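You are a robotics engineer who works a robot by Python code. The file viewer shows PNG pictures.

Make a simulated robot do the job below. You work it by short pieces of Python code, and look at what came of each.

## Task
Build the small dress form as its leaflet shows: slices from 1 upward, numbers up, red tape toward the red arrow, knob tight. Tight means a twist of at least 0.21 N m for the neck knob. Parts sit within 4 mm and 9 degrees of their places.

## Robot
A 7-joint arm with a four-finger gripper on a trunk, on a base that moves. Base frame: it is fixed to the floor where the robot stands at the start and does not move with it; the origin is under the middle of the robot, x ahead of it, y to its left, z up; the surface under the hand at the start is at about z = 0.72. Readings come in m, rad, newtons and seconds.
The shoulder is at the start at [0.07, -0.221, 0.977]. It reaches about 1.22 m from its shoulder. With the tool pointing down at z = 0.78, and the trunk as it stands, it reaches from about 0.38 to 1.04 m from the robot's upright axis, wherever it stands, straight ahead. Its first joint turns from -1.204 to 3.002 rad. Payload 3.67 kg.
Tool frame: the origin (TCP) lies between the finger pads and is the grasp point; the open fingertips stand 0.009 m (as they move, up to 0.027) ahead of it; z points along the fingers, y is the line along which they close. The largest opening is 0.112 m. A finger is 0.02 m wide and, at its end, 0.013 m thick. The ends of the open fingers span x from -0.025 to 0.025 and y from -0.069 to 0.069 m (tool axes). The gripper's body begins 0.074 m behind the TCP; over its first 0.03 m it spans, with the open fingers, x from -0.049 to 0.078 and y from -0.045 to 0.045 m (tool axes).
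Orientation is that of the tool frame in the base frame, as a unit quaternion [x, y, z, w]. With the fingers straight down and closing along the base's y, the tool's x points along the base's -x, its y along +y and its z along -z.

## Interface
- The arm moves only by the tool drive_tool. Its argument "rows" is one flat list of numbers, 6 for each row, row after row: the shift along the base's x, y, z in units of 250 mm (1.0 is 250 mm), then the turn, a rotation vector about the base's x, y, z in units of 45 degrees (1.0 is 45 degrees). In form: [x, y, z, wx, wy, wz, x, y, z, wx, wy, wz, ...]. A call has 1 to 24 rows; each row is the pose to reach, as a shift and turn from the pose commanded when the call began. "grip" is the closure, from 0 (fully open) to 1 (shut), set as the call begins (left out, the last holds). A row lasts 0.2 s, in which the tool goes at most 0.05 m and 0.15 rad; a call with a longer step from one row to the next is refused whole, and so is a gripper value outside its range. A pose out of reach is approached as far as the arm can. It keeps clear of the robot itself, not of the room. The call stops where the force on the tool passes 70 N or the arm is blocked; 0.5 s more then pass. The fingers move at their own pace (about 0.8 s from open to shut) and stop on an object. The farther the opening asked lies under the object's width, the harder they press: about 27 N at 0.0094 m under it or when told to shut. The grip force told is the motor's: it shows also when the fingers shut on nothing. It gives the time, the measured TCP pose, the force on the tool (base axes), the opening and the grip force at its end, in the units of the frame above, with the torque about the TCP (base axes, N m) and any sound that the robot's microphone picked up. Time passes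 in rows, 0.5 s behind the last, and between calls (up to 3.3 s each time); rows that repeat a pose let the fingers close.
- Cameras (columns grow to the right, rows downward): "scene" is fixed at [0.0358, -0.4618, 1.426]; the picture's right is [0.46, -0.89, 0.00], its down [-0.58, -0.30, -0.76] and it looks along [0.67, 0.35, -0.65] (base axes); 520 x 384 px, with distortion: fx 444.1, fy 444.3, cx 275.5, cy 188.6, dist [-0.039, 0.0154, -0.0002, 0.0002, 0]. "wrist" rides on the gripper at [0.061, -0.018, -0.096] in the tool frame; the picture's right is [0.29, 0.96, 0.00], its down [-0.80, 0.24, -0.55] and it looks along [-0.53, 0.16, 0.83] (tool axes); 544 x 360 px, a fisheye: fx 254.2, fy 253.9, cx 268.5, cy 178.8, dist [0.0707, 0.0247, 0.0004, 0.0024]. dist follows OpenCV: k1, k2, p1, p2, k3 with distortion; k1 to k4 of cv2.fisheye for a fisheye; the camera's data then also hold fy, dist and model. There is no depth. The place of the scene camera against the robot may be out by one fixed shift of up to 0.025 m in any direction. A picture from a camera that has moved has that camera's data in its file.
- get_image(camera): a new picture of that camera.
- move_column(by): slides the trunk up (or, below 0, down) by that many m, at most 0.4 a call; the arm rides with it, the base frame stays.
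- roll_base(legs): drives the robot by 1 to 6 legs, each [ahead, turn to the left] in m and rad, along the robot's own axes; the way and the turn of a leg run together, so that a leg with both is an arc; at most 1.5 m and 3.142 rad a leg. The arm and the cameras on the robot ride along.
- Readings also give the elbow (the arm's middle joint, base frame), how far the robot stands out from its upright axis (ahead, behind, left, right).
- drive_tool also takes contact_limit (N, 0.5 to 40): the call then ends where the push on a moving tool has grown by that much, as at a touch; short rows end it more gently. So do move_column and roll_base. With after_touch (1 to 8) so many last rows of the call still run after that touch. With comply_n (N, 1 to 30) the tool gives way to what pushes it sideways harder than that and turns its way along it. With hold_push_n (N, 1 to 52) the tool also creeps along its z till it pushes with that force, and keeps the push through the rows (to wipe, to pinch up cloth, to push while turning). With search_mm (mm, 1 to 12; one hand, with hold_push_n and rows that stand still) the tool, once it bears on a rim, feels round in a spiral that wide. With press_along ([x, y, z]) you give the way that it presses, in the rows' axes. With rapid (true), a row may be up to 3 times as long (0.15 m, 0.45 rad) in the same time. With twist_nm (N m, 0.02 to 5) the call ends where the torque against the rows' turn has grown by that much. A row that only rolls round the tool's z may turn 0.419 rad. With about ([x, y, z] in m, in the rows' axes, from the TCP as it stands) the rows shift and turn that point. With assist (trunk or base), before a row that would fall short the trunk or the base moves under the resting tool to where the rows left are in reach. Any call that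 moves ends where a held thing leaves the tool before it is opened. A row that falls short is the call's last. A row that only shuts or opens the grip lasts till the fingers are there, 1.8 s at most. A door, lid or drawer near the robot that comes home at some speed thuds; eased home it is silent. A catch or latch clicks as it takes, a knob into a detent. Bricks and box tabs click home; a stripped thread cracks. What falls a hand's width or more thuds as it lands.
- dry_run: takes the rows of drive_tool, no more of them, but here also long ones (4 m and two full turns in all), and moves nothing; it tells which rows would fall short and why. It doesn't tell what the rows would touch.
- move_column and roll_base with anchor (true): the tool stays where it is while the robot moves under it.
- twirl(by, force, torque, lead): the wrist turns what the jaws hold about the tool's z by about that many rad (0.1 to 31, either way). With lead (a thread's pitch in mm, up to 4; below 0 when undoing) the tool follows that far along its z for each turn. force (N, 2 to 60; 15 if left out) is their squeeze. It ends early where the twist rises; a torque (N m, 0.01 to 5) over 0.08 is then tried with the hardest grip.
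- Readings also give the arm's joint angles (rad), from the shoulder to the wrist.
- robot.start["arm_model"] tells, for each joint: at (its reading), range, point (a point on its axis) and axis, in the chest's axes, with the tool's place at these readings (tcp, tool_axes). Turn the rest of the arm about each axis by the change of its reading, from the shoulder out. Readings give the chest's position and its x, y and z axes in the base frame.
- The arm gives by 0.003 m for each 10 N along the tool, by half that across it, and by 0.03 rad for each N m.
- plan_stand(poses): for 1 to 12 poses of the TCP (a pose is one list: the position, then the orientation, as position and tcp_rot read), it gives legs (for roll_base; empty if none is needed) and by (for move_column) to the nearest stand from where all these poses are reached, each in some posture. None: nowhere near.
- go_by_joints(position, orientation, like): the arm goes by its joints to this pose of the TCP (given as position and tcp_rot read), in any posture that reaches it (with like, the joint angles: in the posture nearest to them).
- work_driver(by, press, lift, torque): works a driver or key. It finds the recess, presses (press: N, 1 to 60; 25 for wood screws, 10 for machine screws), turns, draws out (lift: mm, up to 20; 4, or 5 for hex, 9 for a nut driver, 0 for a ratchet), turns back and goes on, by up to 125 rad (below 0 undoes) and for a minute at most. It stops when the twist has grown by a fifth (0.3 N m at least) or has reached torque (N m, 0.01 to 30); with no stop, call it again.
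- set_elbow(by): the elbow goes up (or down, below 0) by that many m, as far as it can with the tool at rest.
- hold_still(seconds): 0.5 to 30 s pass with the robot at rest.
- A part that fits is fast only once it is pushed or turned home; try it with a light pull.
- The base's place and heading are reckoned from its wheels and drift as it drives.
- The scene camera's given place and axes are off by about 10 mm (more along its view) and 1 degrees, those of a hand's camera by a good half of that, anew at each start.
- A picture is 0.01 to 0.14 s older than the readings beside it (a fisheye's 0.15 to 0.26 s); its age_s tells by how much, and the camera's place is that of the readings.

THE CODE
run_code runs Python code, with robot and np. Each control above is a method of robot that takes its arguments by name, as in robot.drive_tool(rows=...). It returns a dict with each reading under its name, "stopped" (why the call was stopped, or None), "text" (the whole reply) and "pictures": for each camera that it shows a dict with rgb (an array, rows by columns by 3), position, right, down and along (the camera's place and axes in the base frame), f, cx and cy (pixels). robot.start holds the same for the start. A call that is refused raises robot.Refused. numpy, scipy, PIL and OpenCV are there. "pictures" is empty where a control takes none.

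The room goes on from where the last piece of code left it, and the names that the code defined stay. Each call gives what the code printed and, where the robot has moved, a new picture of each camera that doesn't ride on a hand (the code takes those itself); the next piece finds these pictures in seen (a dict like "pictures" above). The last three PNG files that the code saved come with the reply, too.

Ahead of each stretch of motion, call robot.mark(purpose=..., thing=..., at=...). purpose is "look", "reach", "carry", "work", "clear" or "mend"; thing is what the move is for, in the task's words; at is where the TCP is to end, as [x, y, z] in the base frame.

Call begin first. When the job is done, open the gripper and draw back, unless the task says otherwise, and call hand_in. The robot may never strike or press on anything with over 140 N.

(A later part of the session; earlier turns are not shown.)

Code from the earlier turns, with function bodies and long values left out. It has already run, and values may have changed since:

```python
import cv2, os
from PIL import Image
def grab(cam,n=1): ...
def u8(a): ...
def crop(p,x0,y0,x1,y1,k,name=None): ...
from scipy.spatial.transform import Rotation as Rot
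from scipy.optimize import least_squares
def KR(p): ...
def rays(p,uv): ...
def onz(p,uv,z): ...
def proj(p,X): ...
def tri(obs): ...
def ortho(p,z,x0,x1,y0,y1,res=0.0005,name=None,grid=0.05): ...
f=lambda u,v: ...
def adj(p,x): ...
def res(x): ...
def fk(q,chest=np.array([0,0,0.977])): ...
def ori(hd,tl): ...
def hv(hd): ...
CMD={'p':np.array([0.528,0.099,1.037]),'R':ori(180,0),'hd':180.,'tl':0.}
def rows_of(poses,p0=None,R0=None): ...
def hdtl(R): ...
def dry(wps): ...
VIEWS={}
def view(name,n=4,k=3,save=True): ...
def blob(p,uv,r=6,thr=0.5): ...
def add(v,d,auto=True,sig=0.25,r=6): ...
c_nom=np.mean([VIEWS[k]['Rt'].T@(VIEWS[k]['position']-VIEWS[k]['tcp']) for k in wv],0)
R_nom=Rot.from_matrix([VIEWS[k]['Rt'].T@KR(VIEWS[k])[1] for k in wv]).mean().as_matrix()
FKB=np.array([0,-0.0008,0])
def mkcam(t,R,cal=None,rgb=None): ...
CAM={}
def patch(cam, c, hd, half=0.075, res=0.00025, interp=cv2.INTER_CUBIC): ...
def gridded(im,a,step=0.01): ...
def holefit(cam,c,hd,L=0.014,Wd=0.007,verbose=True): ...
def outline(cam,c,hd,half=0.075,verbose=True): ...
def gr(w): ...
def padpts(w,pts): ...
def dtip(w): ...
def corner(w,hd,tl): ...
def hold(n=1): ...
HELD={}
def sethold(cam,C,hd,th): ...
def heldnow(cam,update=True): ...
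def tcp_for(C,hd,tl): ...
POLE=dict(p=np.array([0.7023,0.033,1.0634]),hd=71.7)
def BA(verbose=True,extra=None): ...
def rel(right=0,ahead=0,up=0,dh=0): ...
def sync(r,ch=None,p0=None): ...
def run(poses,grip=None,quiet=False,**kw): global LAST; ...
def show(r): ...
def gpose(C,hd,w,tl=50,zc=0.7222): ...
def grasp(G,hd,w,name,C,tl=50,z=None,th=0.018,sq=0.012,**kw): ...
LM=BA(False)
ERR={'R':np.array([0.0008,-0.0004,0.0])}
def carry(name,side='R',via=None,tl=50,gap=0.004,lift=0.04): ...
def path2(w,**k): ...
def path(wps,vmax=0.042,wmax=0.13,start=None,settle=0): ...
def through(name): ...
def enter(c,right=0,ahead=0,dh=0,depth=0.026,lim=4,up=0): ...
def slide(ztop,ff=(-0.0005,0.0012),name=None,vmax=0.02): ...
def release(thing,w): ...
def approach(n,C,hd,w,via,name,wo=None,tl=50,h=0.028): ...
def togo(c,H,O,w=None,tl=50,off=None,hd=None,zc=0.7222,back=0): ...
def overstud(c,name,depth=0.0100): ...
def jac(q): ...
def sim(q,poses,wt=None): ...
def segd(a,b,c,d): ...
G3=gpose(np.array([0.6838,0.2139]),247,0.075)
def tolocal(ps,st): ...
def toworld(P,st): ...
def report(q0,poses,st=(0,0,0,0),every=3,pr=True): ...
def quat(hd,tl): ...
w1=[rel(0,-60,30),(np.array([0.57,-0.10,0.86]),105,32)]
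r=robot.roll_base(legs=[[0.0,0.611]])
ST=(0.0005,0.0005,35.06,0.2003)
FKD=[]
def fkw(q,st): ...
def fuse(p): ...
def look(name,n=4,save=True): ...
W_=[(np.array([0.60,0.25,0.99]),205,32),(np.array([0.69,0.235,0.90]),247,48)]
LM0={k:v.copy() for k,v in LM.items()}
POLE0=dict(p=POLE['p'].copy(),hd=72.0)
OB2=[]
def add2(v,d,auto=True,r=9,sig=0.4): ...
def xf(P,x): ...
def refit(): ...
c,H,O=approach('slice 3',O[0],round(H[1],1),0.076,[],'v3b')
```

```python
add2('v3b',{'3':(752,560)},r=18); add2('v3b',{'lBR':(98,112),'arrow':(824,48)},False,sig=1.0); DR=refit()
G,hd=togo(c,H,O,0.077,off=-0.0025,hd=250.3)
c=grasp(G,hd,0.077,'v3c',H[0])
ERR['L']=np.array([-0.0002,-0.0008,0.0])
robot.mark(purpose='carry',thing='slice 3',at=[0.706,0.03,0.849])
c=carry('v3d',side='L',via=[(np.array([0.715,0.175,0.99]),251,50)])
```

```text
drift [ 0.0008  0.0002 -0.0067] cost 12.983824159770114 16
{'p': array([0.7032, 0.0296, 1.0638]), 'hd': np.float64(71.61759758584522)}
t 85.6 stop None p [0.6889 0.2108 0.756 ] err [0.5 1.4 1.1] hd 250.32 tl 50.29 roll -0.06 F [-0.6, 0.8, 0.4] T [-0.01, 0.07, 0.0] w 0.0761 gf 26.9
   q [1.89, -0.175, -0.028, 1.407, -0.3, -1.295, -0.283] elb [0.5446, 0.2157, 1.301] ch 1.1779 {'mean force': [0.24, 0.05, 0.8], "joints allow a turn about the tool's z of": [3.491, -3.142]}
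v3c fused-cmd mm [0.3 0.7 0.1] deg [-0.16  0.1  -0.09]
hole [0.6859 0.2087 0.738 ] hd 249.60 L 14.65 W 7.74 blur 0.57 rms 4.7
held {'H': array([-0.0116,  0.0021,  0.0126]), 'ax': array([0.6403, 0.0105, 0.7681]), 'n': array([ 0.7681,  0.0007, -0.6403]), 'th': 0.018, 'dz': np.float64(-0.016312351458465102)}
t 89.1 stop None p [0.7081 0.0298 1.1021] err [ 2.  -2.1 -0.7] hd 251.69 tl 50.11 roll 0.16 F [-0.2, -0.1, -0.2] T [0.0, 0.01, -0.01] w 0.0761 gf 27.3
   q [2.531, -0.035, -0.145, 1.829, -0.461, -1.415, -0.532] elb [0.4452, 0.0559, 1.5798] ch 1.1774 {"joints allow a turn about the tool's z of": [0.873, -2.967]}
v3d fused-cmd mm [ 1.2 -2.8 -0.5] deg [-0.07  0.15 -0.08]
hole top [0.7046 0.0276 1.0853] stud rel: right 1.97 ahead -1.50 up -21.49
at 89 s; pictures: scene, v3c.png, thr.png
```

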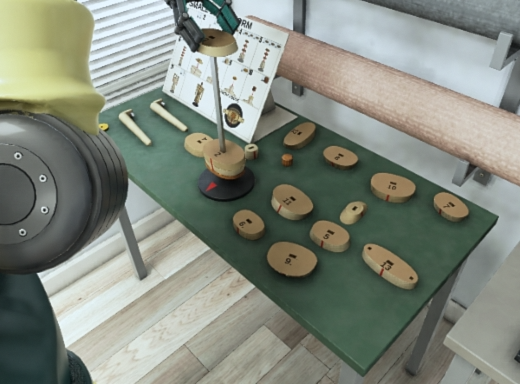

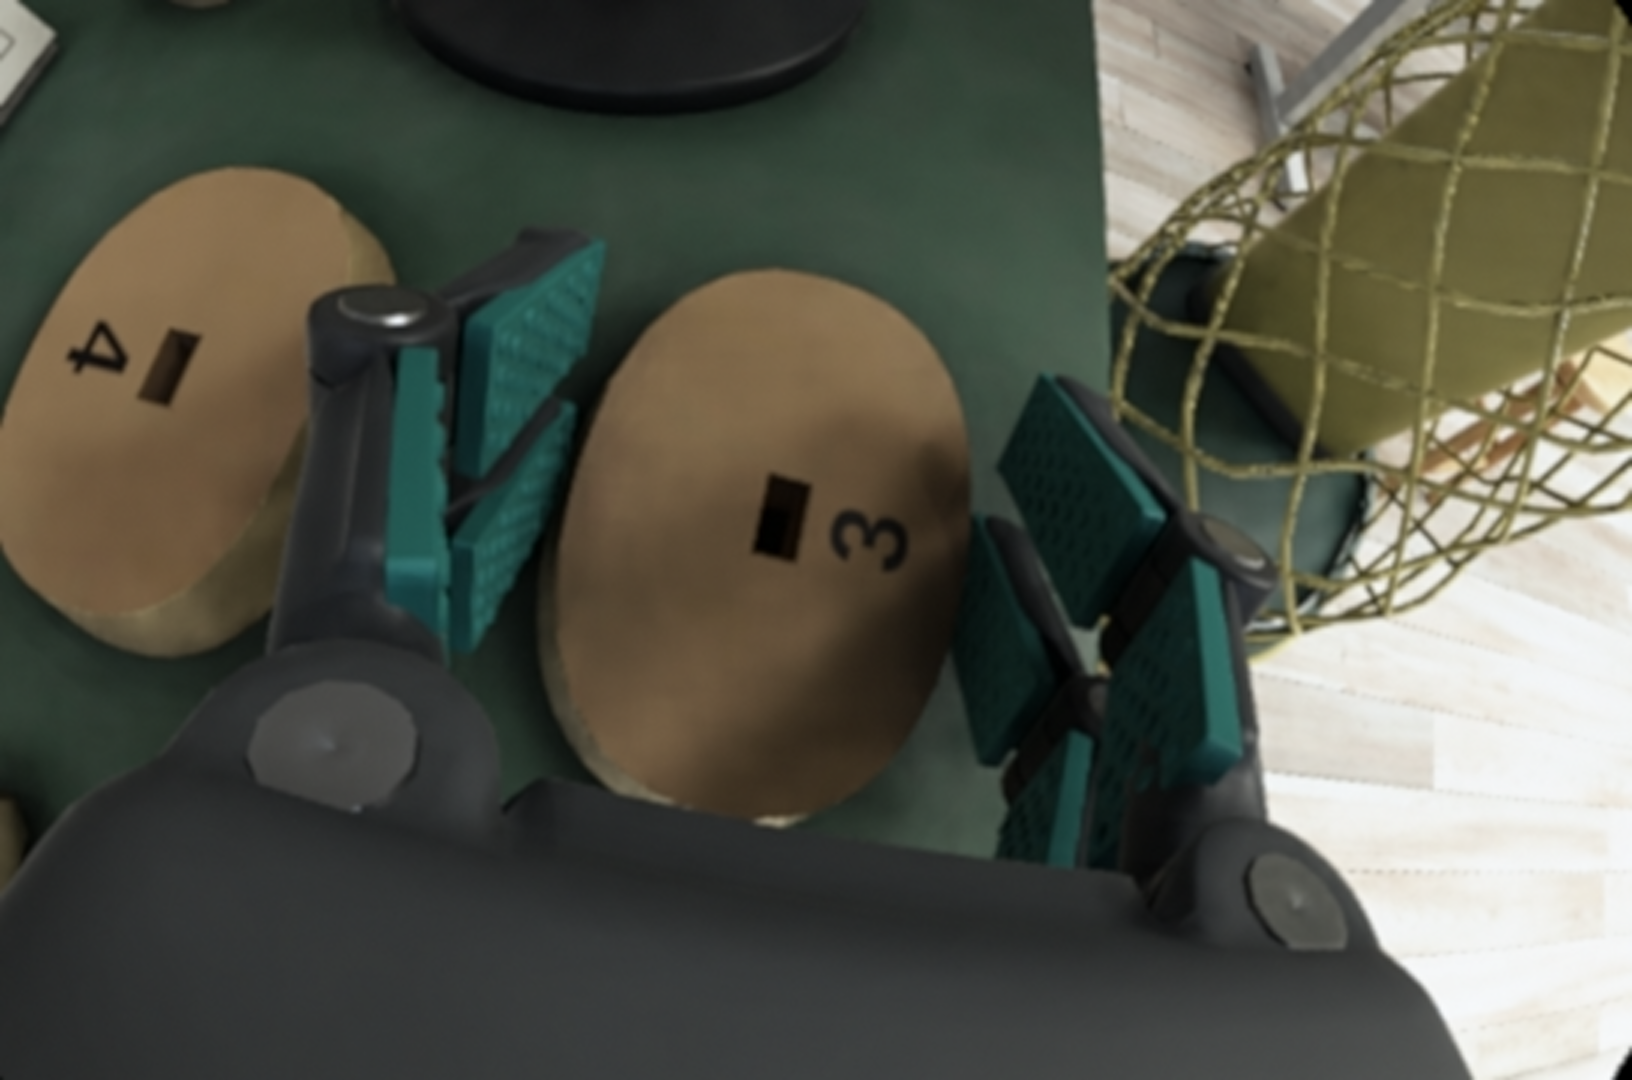

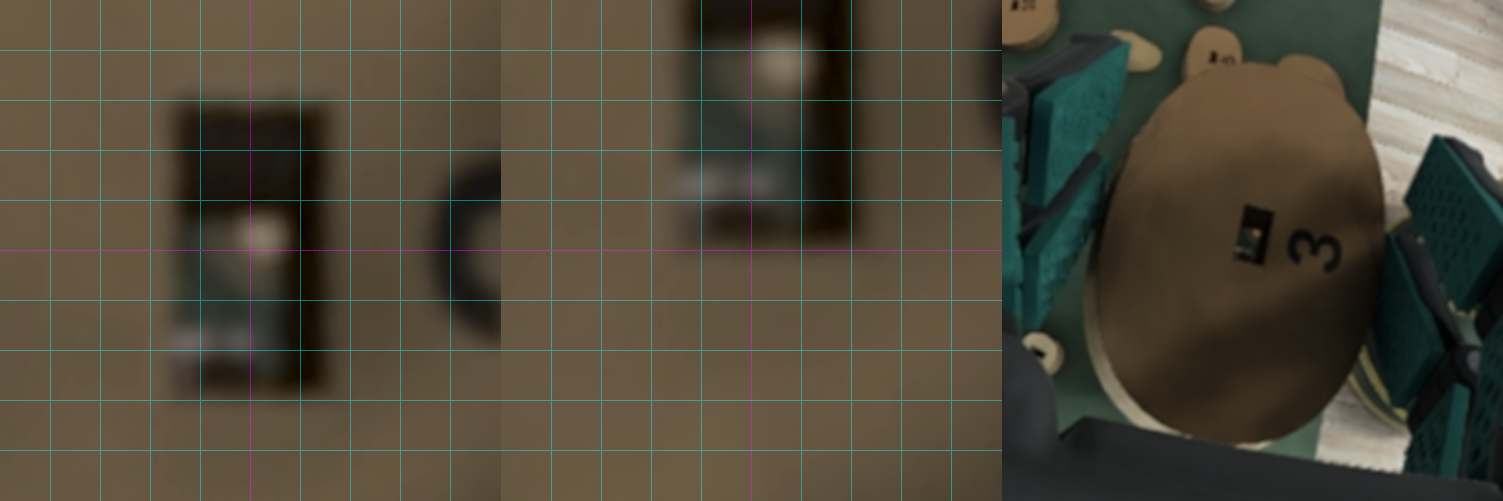

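```python
def overstud(c,name,depth=0.0100,dr=0,da=0,gain=0.85):
    C=c['t']+c['Rtool']@HELD['H']; d=(POLE['p']-C)*1e3; rt=d@hv(CMD['hd']-90)*gain+dr; ah=d@hv(CMD['hd'])*gain+da
    dz=(C[2]-HELD['th'])-(POLE['p'][2]-depth)
    P=[rel(rt,ah,-0.7)]+path([rel(rt,ah,-dz*1e3)],vmax=0.005,start=rel(rt,ah,-0.7),settle=1)
    run(P,contact_limit=3.5); return through(name)
def through(name,c=None):
    c=c or look(name,n=8,save=False); R=c['Rtool']; C=c['t']+R@HELD['H']; d=(POLE['p']-C)*1e3
    print('hole top',C,'stud rel: right %.2f ahead %.2f up %.2f'%(d@hv(CMD['hd']-90),d@hv(CMD['hd']),d[2]))
    Q=np.r_[C[:2],POLE['p'][2]]
    ims=[patch(c,P,CMD['hd'],0.0125,0.00005) for P in (C,Q)]; out=[]
    for im,a,b in ims:
        hi=np.percentile(im,97); out.append(gridded(255*np.clip(im/hi/1.1,0,1)**0.8,a,0.0025))
    cv2.circle(out[1],(250,250),46,(255,255,0),1)
    Image.fromarray(np.hstack(out+[u8(cv2.resize(c['rgb'][60:300,140:380],(501,501),interpolation=cv2.INTER_CUBIC))])).save('thr.png'); return c
POLE['p']=POLE['p']+1e-3*(-0.2*hv(CMD['hd']-90)+0.5*hv(CMD['hd']))
c=overstud(c,'v3e')
```

```text
t 91.4 stop None p [0.7066 0.0345 1.0891] err [ 1.7  1.3 -0.2] hd 251.69 tl 50.11 roll 0.16 F [-0.7, -0.6, -0.2] T [0.01, 0.0, 0.03] w 0.0761 gf 26.6
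   q [2.512, -0.038, -0.141, 1.829, -0.456, -1.398, -0.522] elb [0.4486, 0.062, 1.5748] ch 1.1774 {"joints allow a turn about the tool's z of": [0.873, -3.142]}
v3e fused-cmd mm [ 1.3  0.  -0. ] deg [-0.04  0.16 -0.06]
hole top [0.7035 0.0317 1.0724] stud rel: right -0.60 ahead 2.57 up -8.52
at 91 s; pictures: scene, thr.png
```

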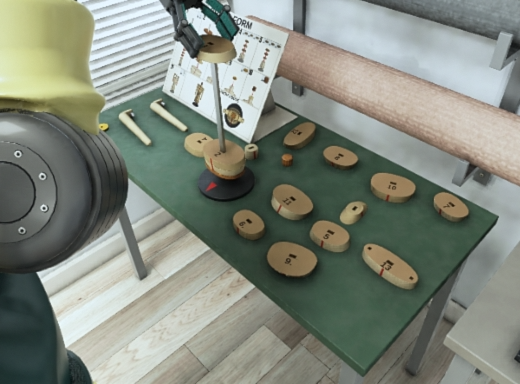

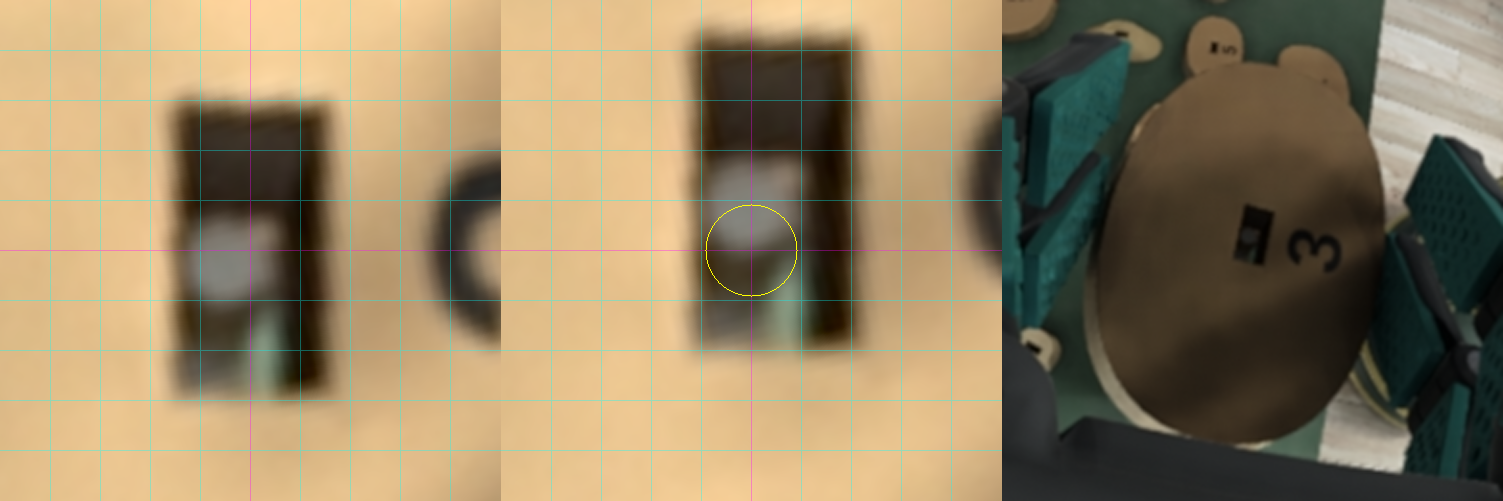

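```python
POLE['p']=POLE['p']+1e-3*(0.3*hv(CMD['hd']-90)-0.15*hv(CMD['hd']))
run([rel(-0.2,2.2,-0.5)]*2); c=through('v3f')
```

```text
t 92.4 stop None p [0.7055 0.0312 1.0874] err [ 1.1  0.2 -1.4] hd 251.69 tl 50.11 roll 0.16 F [-0.5, 0.2, -0.1] T [0.03, -0.01, 0.02] w 0.0761 gf 26.8
   q [2.513, -0.037, -0.143, 1.836, -0.457, -1.395, -0.52] elb [0.4525, 0.0651, 1.5775] ch 1.1767 {"joints allow a turn about the tool's z of": [0.873, -3.142]}
v3f fused-cmd mm [ 0.1 -0.9 -0.9] deg [-0.06  0.19 -0.05]
hole top [0.7018 0.0287 1.071 ] stud rel: right -0.90 ahead -1.01 up -7.15
at 92 s; pictures: scene, thr.png
```

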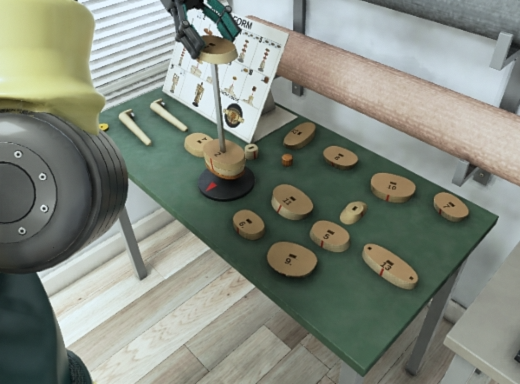

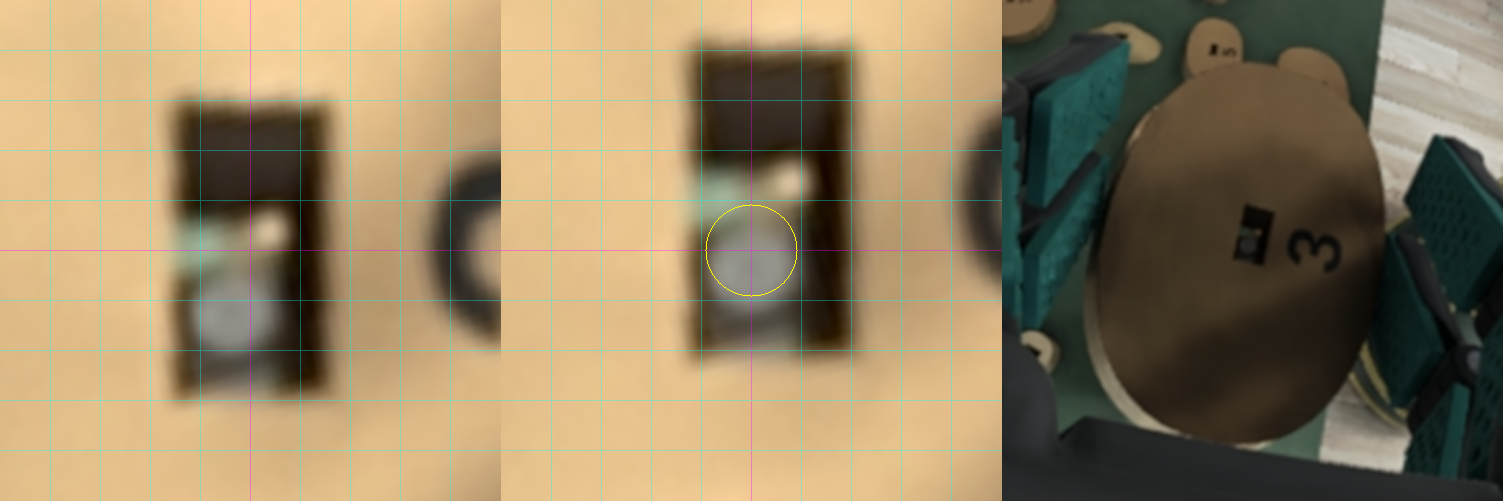

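```python
if enter(c,0,-0.45): c=slide(0.778+3*0.018,ff=(0,0),name='v3g')
else: c=through('v3g')
```

```text
t 94.0 stop None p [0.7057 0.0333 1.0741] err [1.1 1.9 0.4] hd 251.58 tl 50.22 roll 0.18 F [0.2, -2.3, 0.2] T [-0.14, 0.03, 0.03] w 0.0761 gf 27.1
   q [2.491, -0.038, -0.141, 1.836, -0.457, -1.375, -0.51] elb [0.4585, 0.07, 1.5664] ch 1.1767 {"joints allow a turn about the tool's z of": [0.873, -3.142]}
t 97.4 stop None p [0.7052 0.0326 0.8476] err [ 0.6  1.2 -1.6] hd 251.72 tl 50.38 roll 0.04 F [0.4, -2.4, 0.9] T [-0.07, 0.02, 0.02] w 0.0761 gf 27.3
   q [2.128, -0.038, -0.141, 1.77, -0.449, -1.114, -0.374] elb [0.5547, 0.1354, 1.42] ch 1.1767 {"joints allow a turn about the tool's z of": [3.84, -3.142]}
v3g fused-cmd mm [-0.1 -0.5 -0.9] deg [-0.26  0.19 -0.02]
top at [0.7017 0.0295 0.8313] wanted 0.8320000000000001
at 97 s; pictures: scene, v3g.png
```

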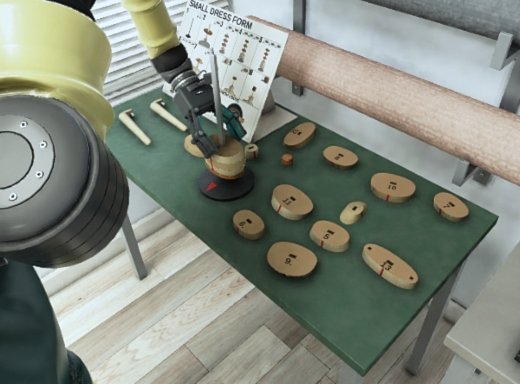

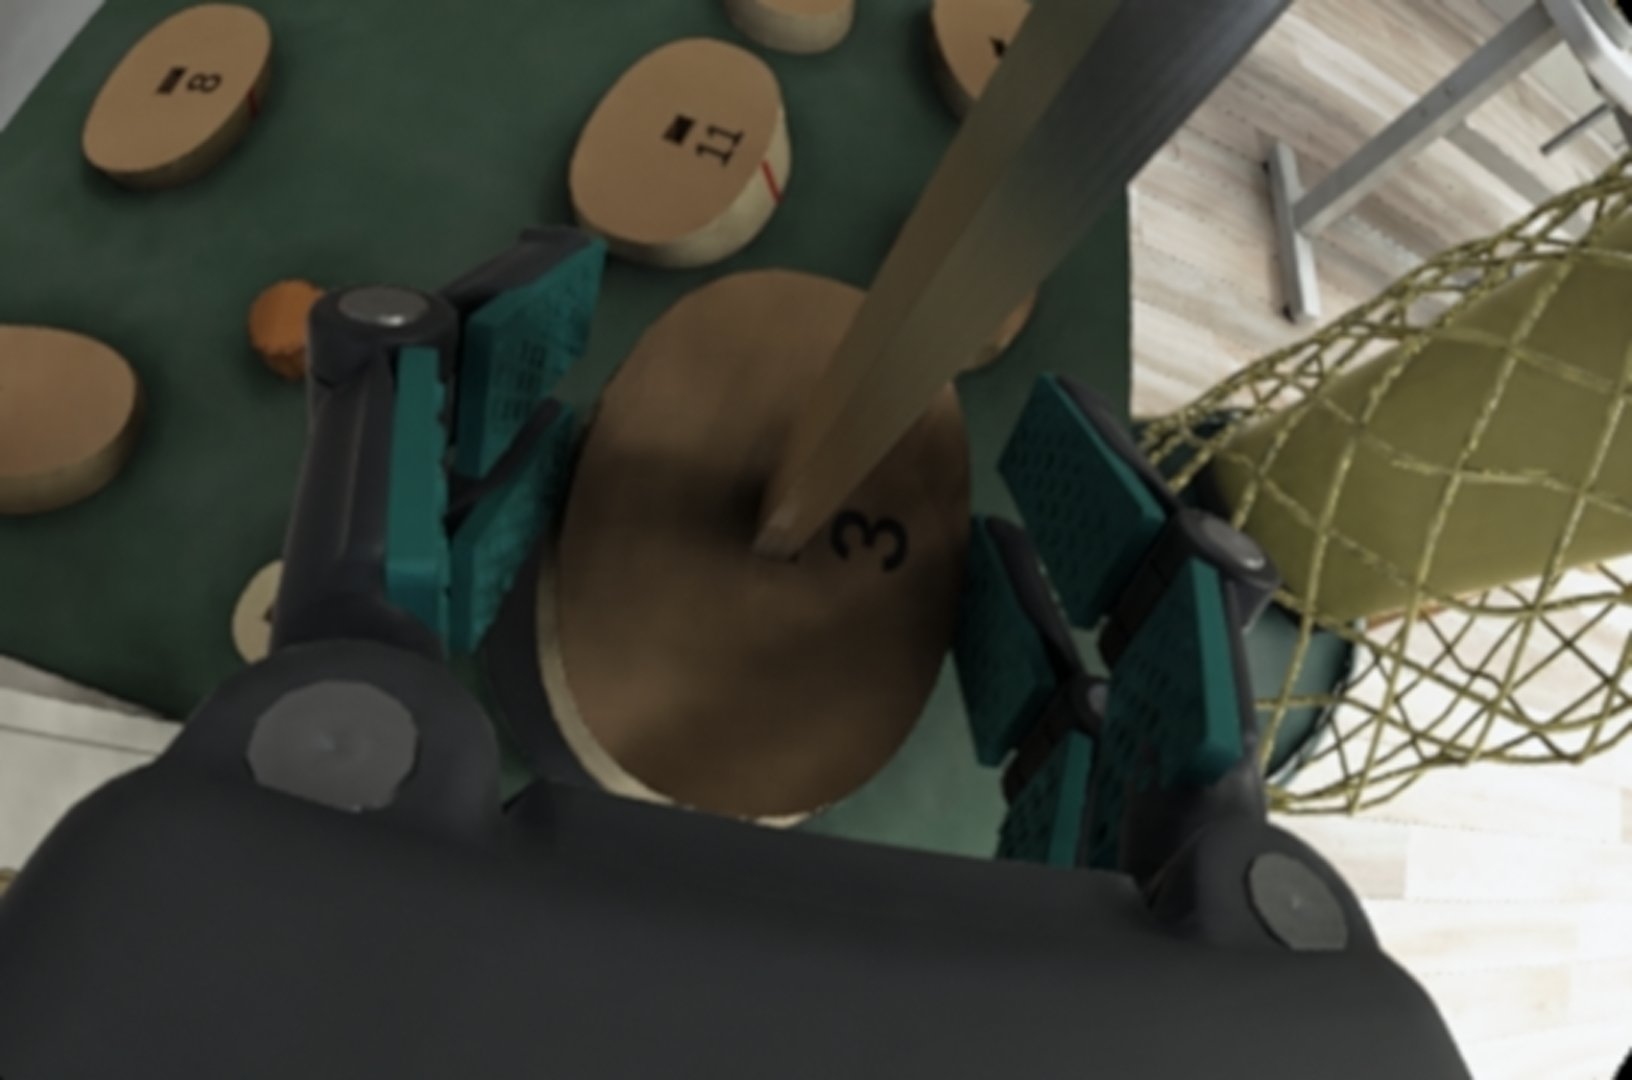

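```python
H4=holefit(CAM['v3c'],LM['4'],247)
release('slice 3',0.090)
c,H,O=approach('slice 4',H4[0],round(H4[1],1),0.071,[rel(0,-65,30)],'v4a')
```

```text
hole [0.7965 0.1702 0.7382] hd 251.30 L 14.84 W 7.46 blur 0.59 rms 7.5
t 100.2 stop None p [0.7977 0.1713 0.7839] err [1.  0.2 0.3] hd 251.48 tl 50.27 roll 0.03 F [-0.1, 0.3, -0.1] T [-0.01, 0.02, 0.01] w 0.0896 gf 0.1
   q [1.862, -0.07, -0.093, 1.241, -0.375, -1.386, -0.417] elb [0.5829, 0.1767, 1.2907] ch 1.1767 {"joints allow a turn about the tool's z of": [3.84, -2.967]}
v4a fused-cmd mm [ 0.5 -0.6  0.5] deg [-0.22  0.04  0.11]
hole [0.7972 0.1688 0.738 ] hd 251.43 L 14.52 W 7.69 blur 0.70 rms 5.8
outline [0.7991 0.1698 0.738 ] hd 250.80 long 96.6 short 65.3
outline centre right of hole by -1.5 mm
at 100 s; pictures: scene, v4a.png, plan.png
```

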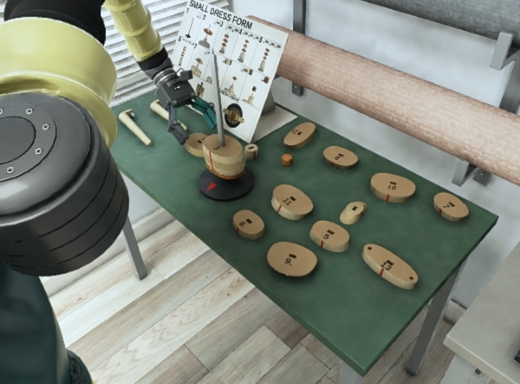

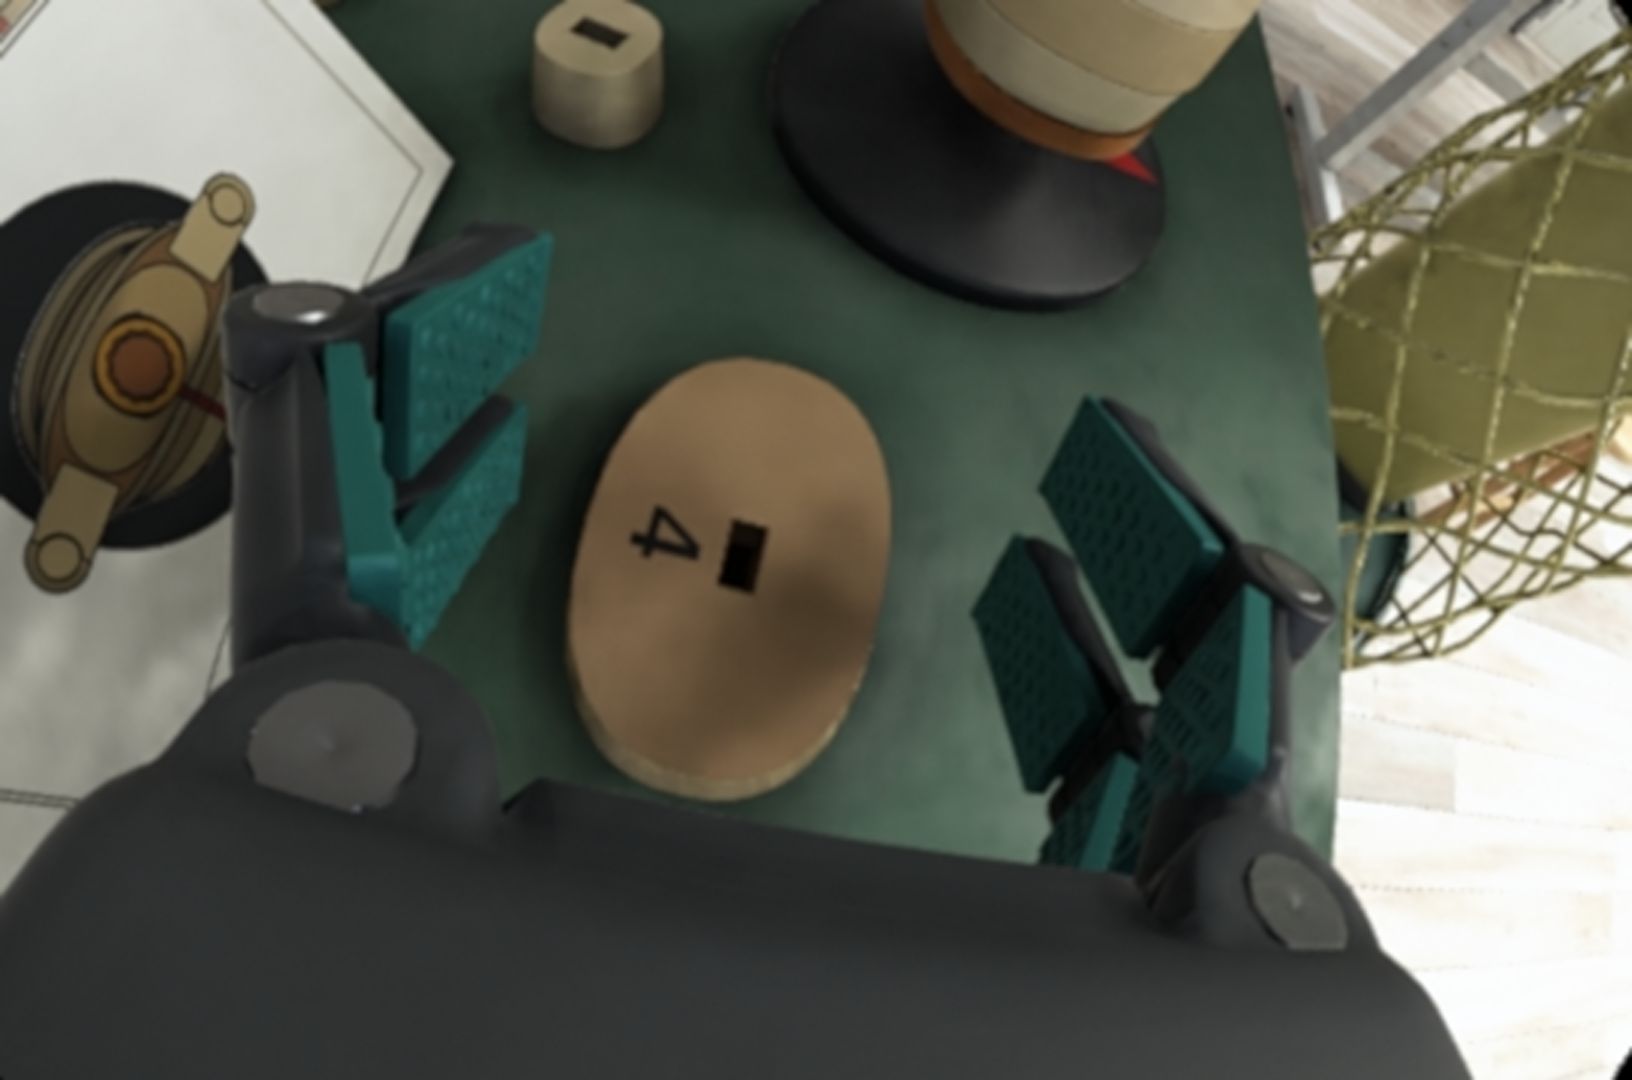

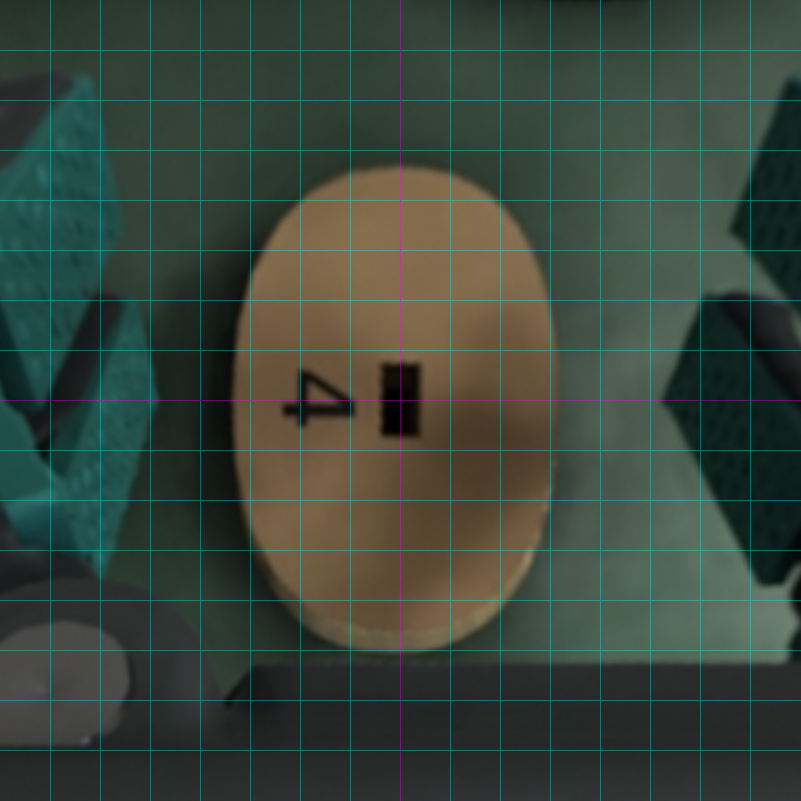

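```python
G,hd=togo(c,H,O,0.0705,off=0.0003,hd=251.6)
c=grasp(G,hd,0.0705,'v4b',H[0])
via4=[(np.array([0.765,0.185,0.98]),235,44),(np.array([0.68,0.14,1.10]),200,34),(np.array([0.615,0.055,1.125]),150,30),(np.array([0.635,-0.025,1.12]),100,42)]
r=dry(via4+[(np.array([0.68,-0.05,1.11]),72,50),(np.array([0.703,0.03,1.10]),72,50),(np.array([0.703,0.03,0.865]),72,50)])
```

```text
t 102.4 stop None p [0.7989 0.1717 0.755 ] err [ 2.2  1.3 -0.4] hd 251.92 tl 50.24 roll 0.06 F [0.4, 1.0, 1.9] T [0.0, 0.04, -0.03] w 0.0694 gf 25.4
   q [1.817, -0.07, -0.093, 1.21, -0.377, -1.372, -0.415] elb [0.5835, 0.1803, 1.2708] ch 1.1767 {'mean force': [-0.01, 0.22, 0.89], "joints allow a turn about the tool's z of": [3.84, -2.967]}
v4b fused-cmd mm [ 0.8  0.3 -0.1] deg [-0.18  0.15  0.28]
hole [0.7973 0.1688 0.738 ] hd 251.02 L 14.38 W 7.66 blur 0.56 rms 3.6
held {'H': array([-0.0121, -0.0005,  0.0126]), 'ax': array([0.6397, 0.015 , 0.7684]), 'n': array([ 0.7685,  0.0014, -0.6398]), 'th': 0.018, 'dz': np.float64(-0.016312351458465102)}
every row is in reach
at 102 s; pictures: scene, v4b.png
```

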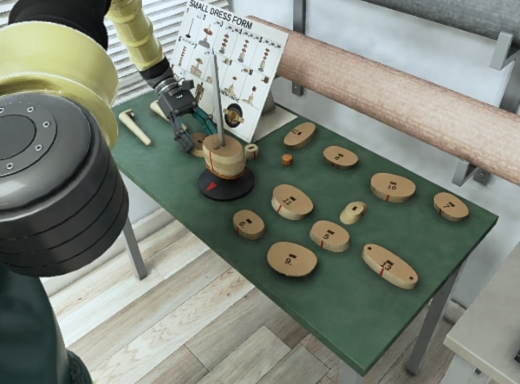

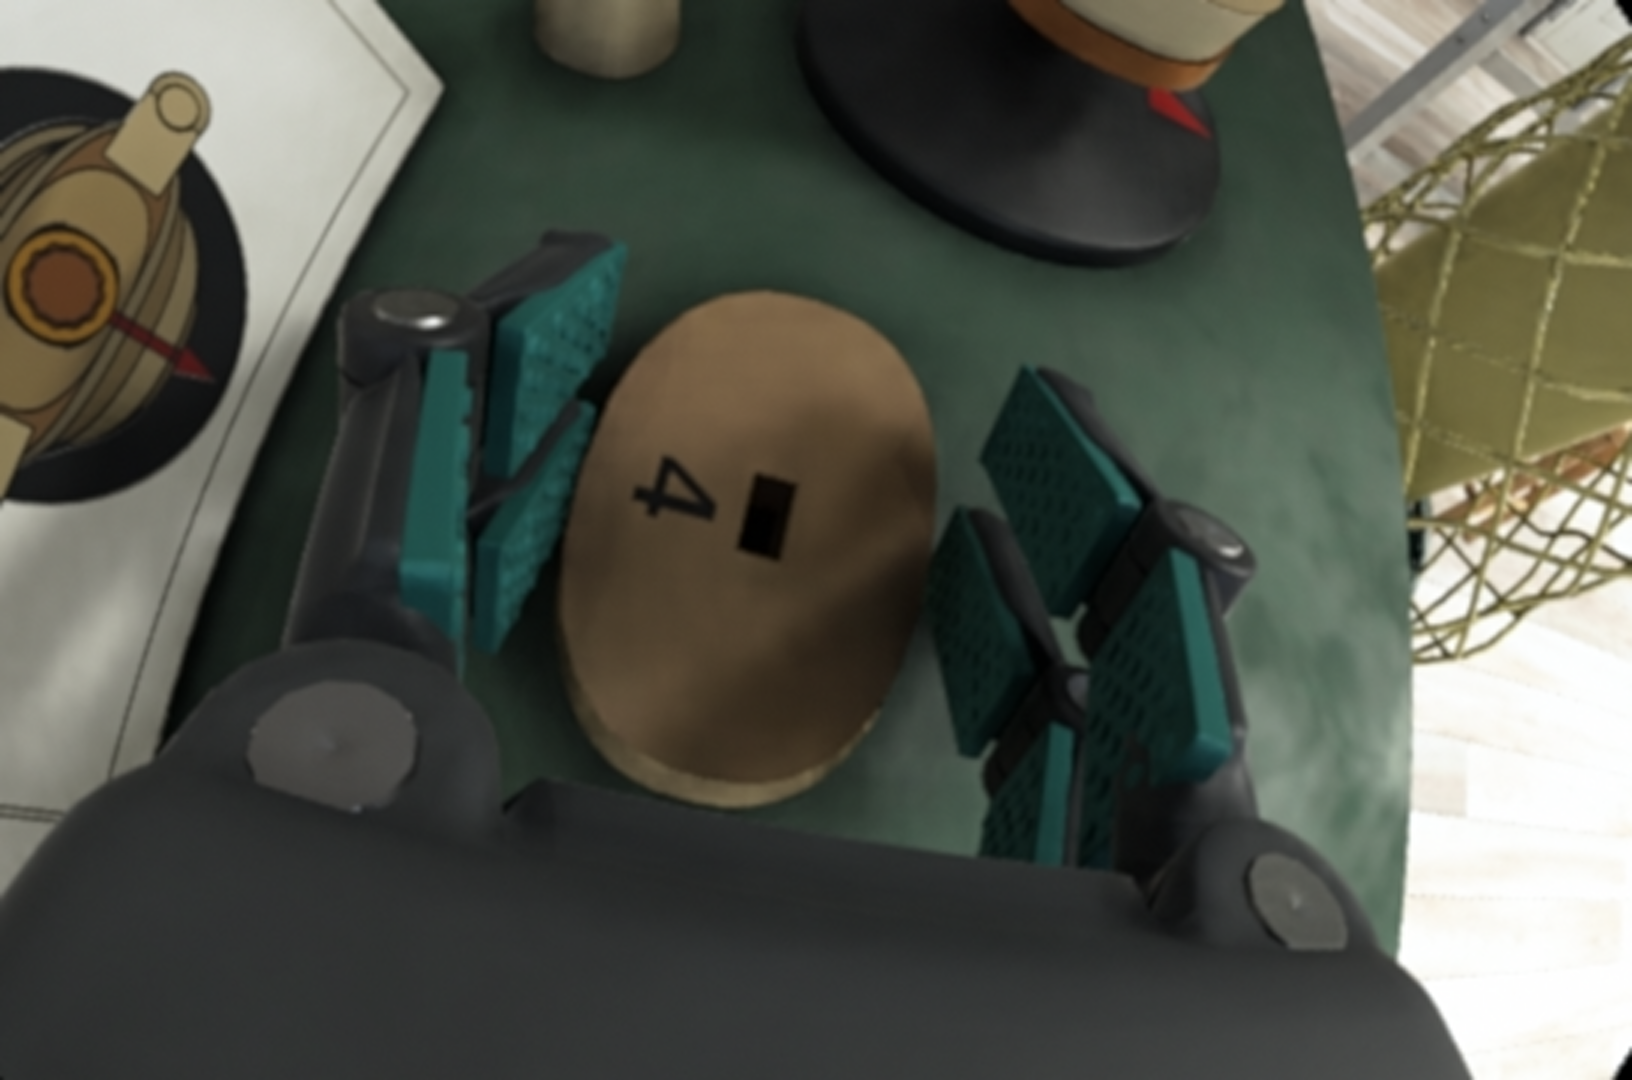

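```python
def carry(name,side='R',via=None,tl=50,gap=0.004,lift=0.04,app=0.085):
    hd=POLE['hd']+(180 if side=='L' else 0); hd+=360*round(((via[-1][1] if via else CMD['hd'])-hd)/360)
    T=tcp_for(POLE['p']+[0,0,HELD['th']+gap],hd,tl)-ERR[side]
    w=[(CMD['p']+[0,0,lift],CMD['hd'],CMD['tl'],0.03)]+(via or [])+[(T+[0,0,0.012]-app*hv(hd),hd,tl),(T+[0,0,0.010]-0.015*hv(hd),hd,tl,0.032),(T+[0,0,0.005],hd,tl,0.014),(T,hd,tl,0.005)]
    r=run(path(w,settle=1)); return through(name)
ERR['R']=np.array([0.0005,-0.0003,0.0])
robot.mark(purpose='carry',thing='slice 4',at=[0.703,0.029,0.867])
c=carry('v4c',via=via4)
```

```text
t 110.5 stop None p [0.7044 0.03   1.1029] err [ 2.1  2.3 -0.3] hd 71.80 tl 50.15 roll -0.07 F [0.7, 0.8, -0.5] T [0.01, 0.03, 0.02] w 0.0694 gf 26.0
   q [2.674, -0.047, -0.71, 2.314, 1.595, -1.133, 0.628] elb [0.3995, 0.0094, 1.6308] ch 1.1768 {"joints allow a turn about the tool's z of": [2.269, -3.665]}
v4c fused-cmd mm [1.9 2.  0.2] deg [ 0.18 -0.01  0.17]
hole top [0.7044 0.0317 1.086 ] stud rel: right -0.57 ahead -2.67 up -22.22
at 110 s; pictures: scene, thr.png
```

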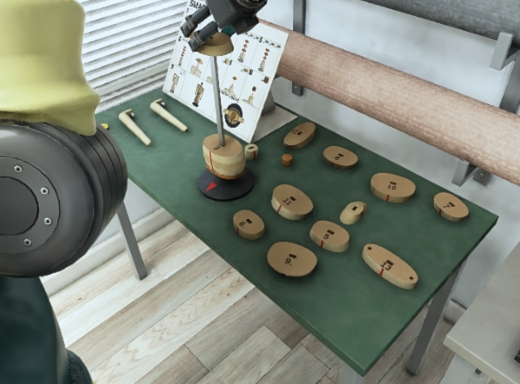

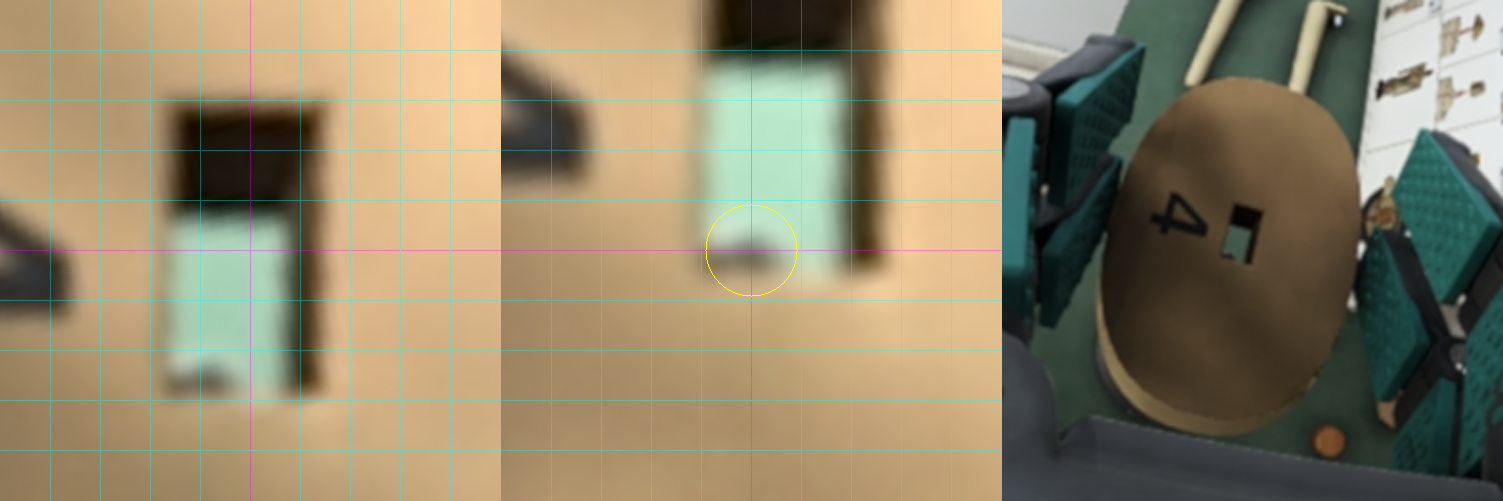

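```python
c=overstud(c,'v4d',gain=0,dr=-0.2,da=-0.6)
```

```text
t 112.0 stop None p [0.7031 0.0281 1.0882] err [ 1.1  0.9 -0.7] hd 71.73 tl 50.17 roll 0.07 F [-0.7, 0.1, -0.1] T [-0.01, 0.01, -0.02] w 0.0694 gf 25.9
   q [2.655, -0.03, -0.7, 2.321, 1.616, -1.124, 0.59] elb [0.4116, 0.0052, 1.6235] ch 1.1768 {"joints allow a turn about the tool's z of": [2.269, -3.491]}
v4d fused-cmd mm [ 1.  1. -0.] deg [ 0.14 -0.13  0.15]
hole top [0.7032 0.0302 1.0716] stud rel: right 0.11 ahead -0.89 up -7.78
at 112 s; pictures: scene, thr.png
```

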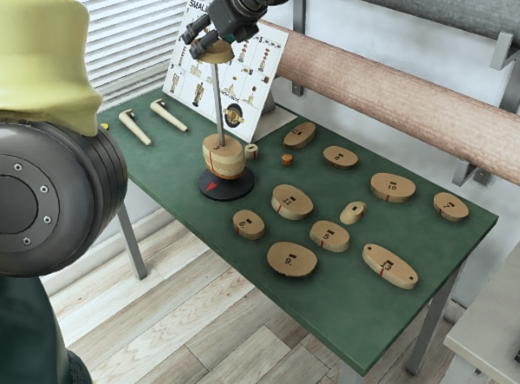

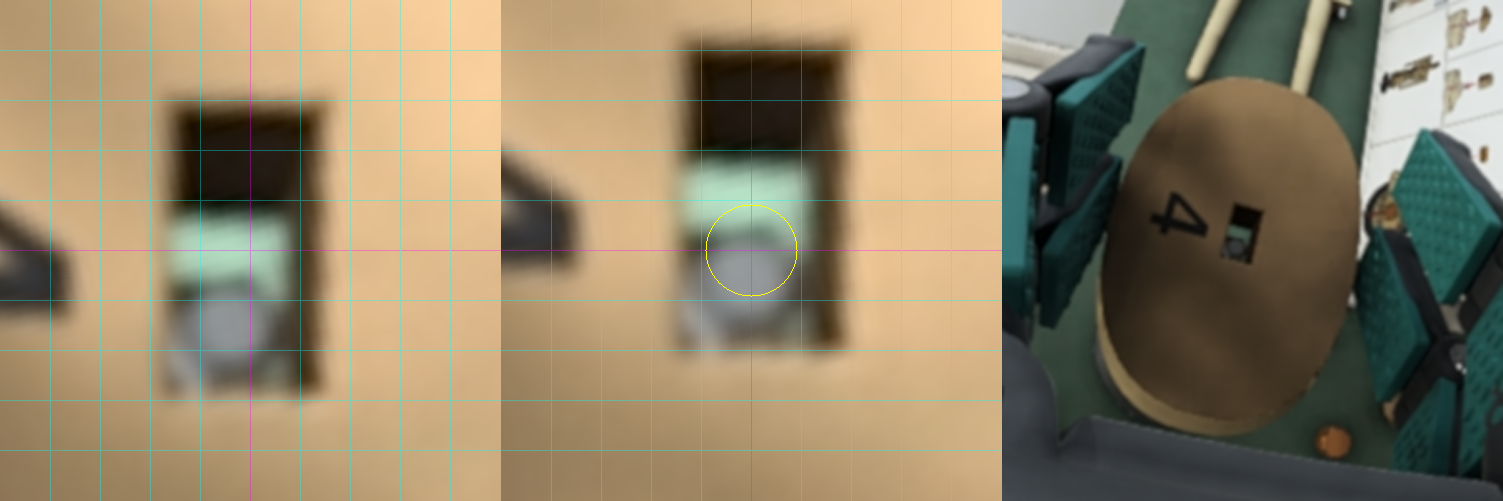

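```python
def finish(c,k,r,a,name,ff=(0,0),z=None):
    if enter(c,r,a):
        c=slide(z or 0.778+k*0.018,ff=ff,name=name); s=grab('scene',4); Image.fromarray(u8(crop(s,160,20,300,215,5))).save('sc.png'); return c
    return through(name)
c=finish(c,4,0.15,-0.8,'v4e')
```

```text
t 113.5 stop None p [0.7033 0.0265 1.0733] err [1.4 0.1 0.1] hd 71.83 tl 50.27 roll 0.02 F [0.1, 1.3, -0.2] T [0.05, -0.02, 0.01] w 0.0694 gf 25.3
   q [2.628, -0.012, -0.695, 2.325, 1.641, -1.126, 0.55] elb [0.4257, 0.0069, 1.6141] ch 1.1769 {"joints allow a turn about the tool's z of": [2.443, -3.491]}
t 116.7 stop None p [0.7013 0.0271 0.8684] err [-0.6  0.7  0.9] hd 71.76 tl 50.29 roll 0.16 F [1.3, 0.8, 3.8] T [0.03, -0.06, 0.0] w 0.0694 gf 25.5
   q [2.267, 0.234, -0.511, 2.262, 1.93, -1.105, 0.117] elb [0.5951, -0.0199, 1.473] ch 1.1771 {"joints allow a turn about the tool's z of": [4.363, -3.491]}
v4e fused-cmd mm [0.1 0.3 0.8] deg [ 0.21 -0.27  0.21]
top at [0.7022 0.0287 0.851 ] wanted 0.85
at 117 s; pictures: scene, v4e.png, sc.png
```

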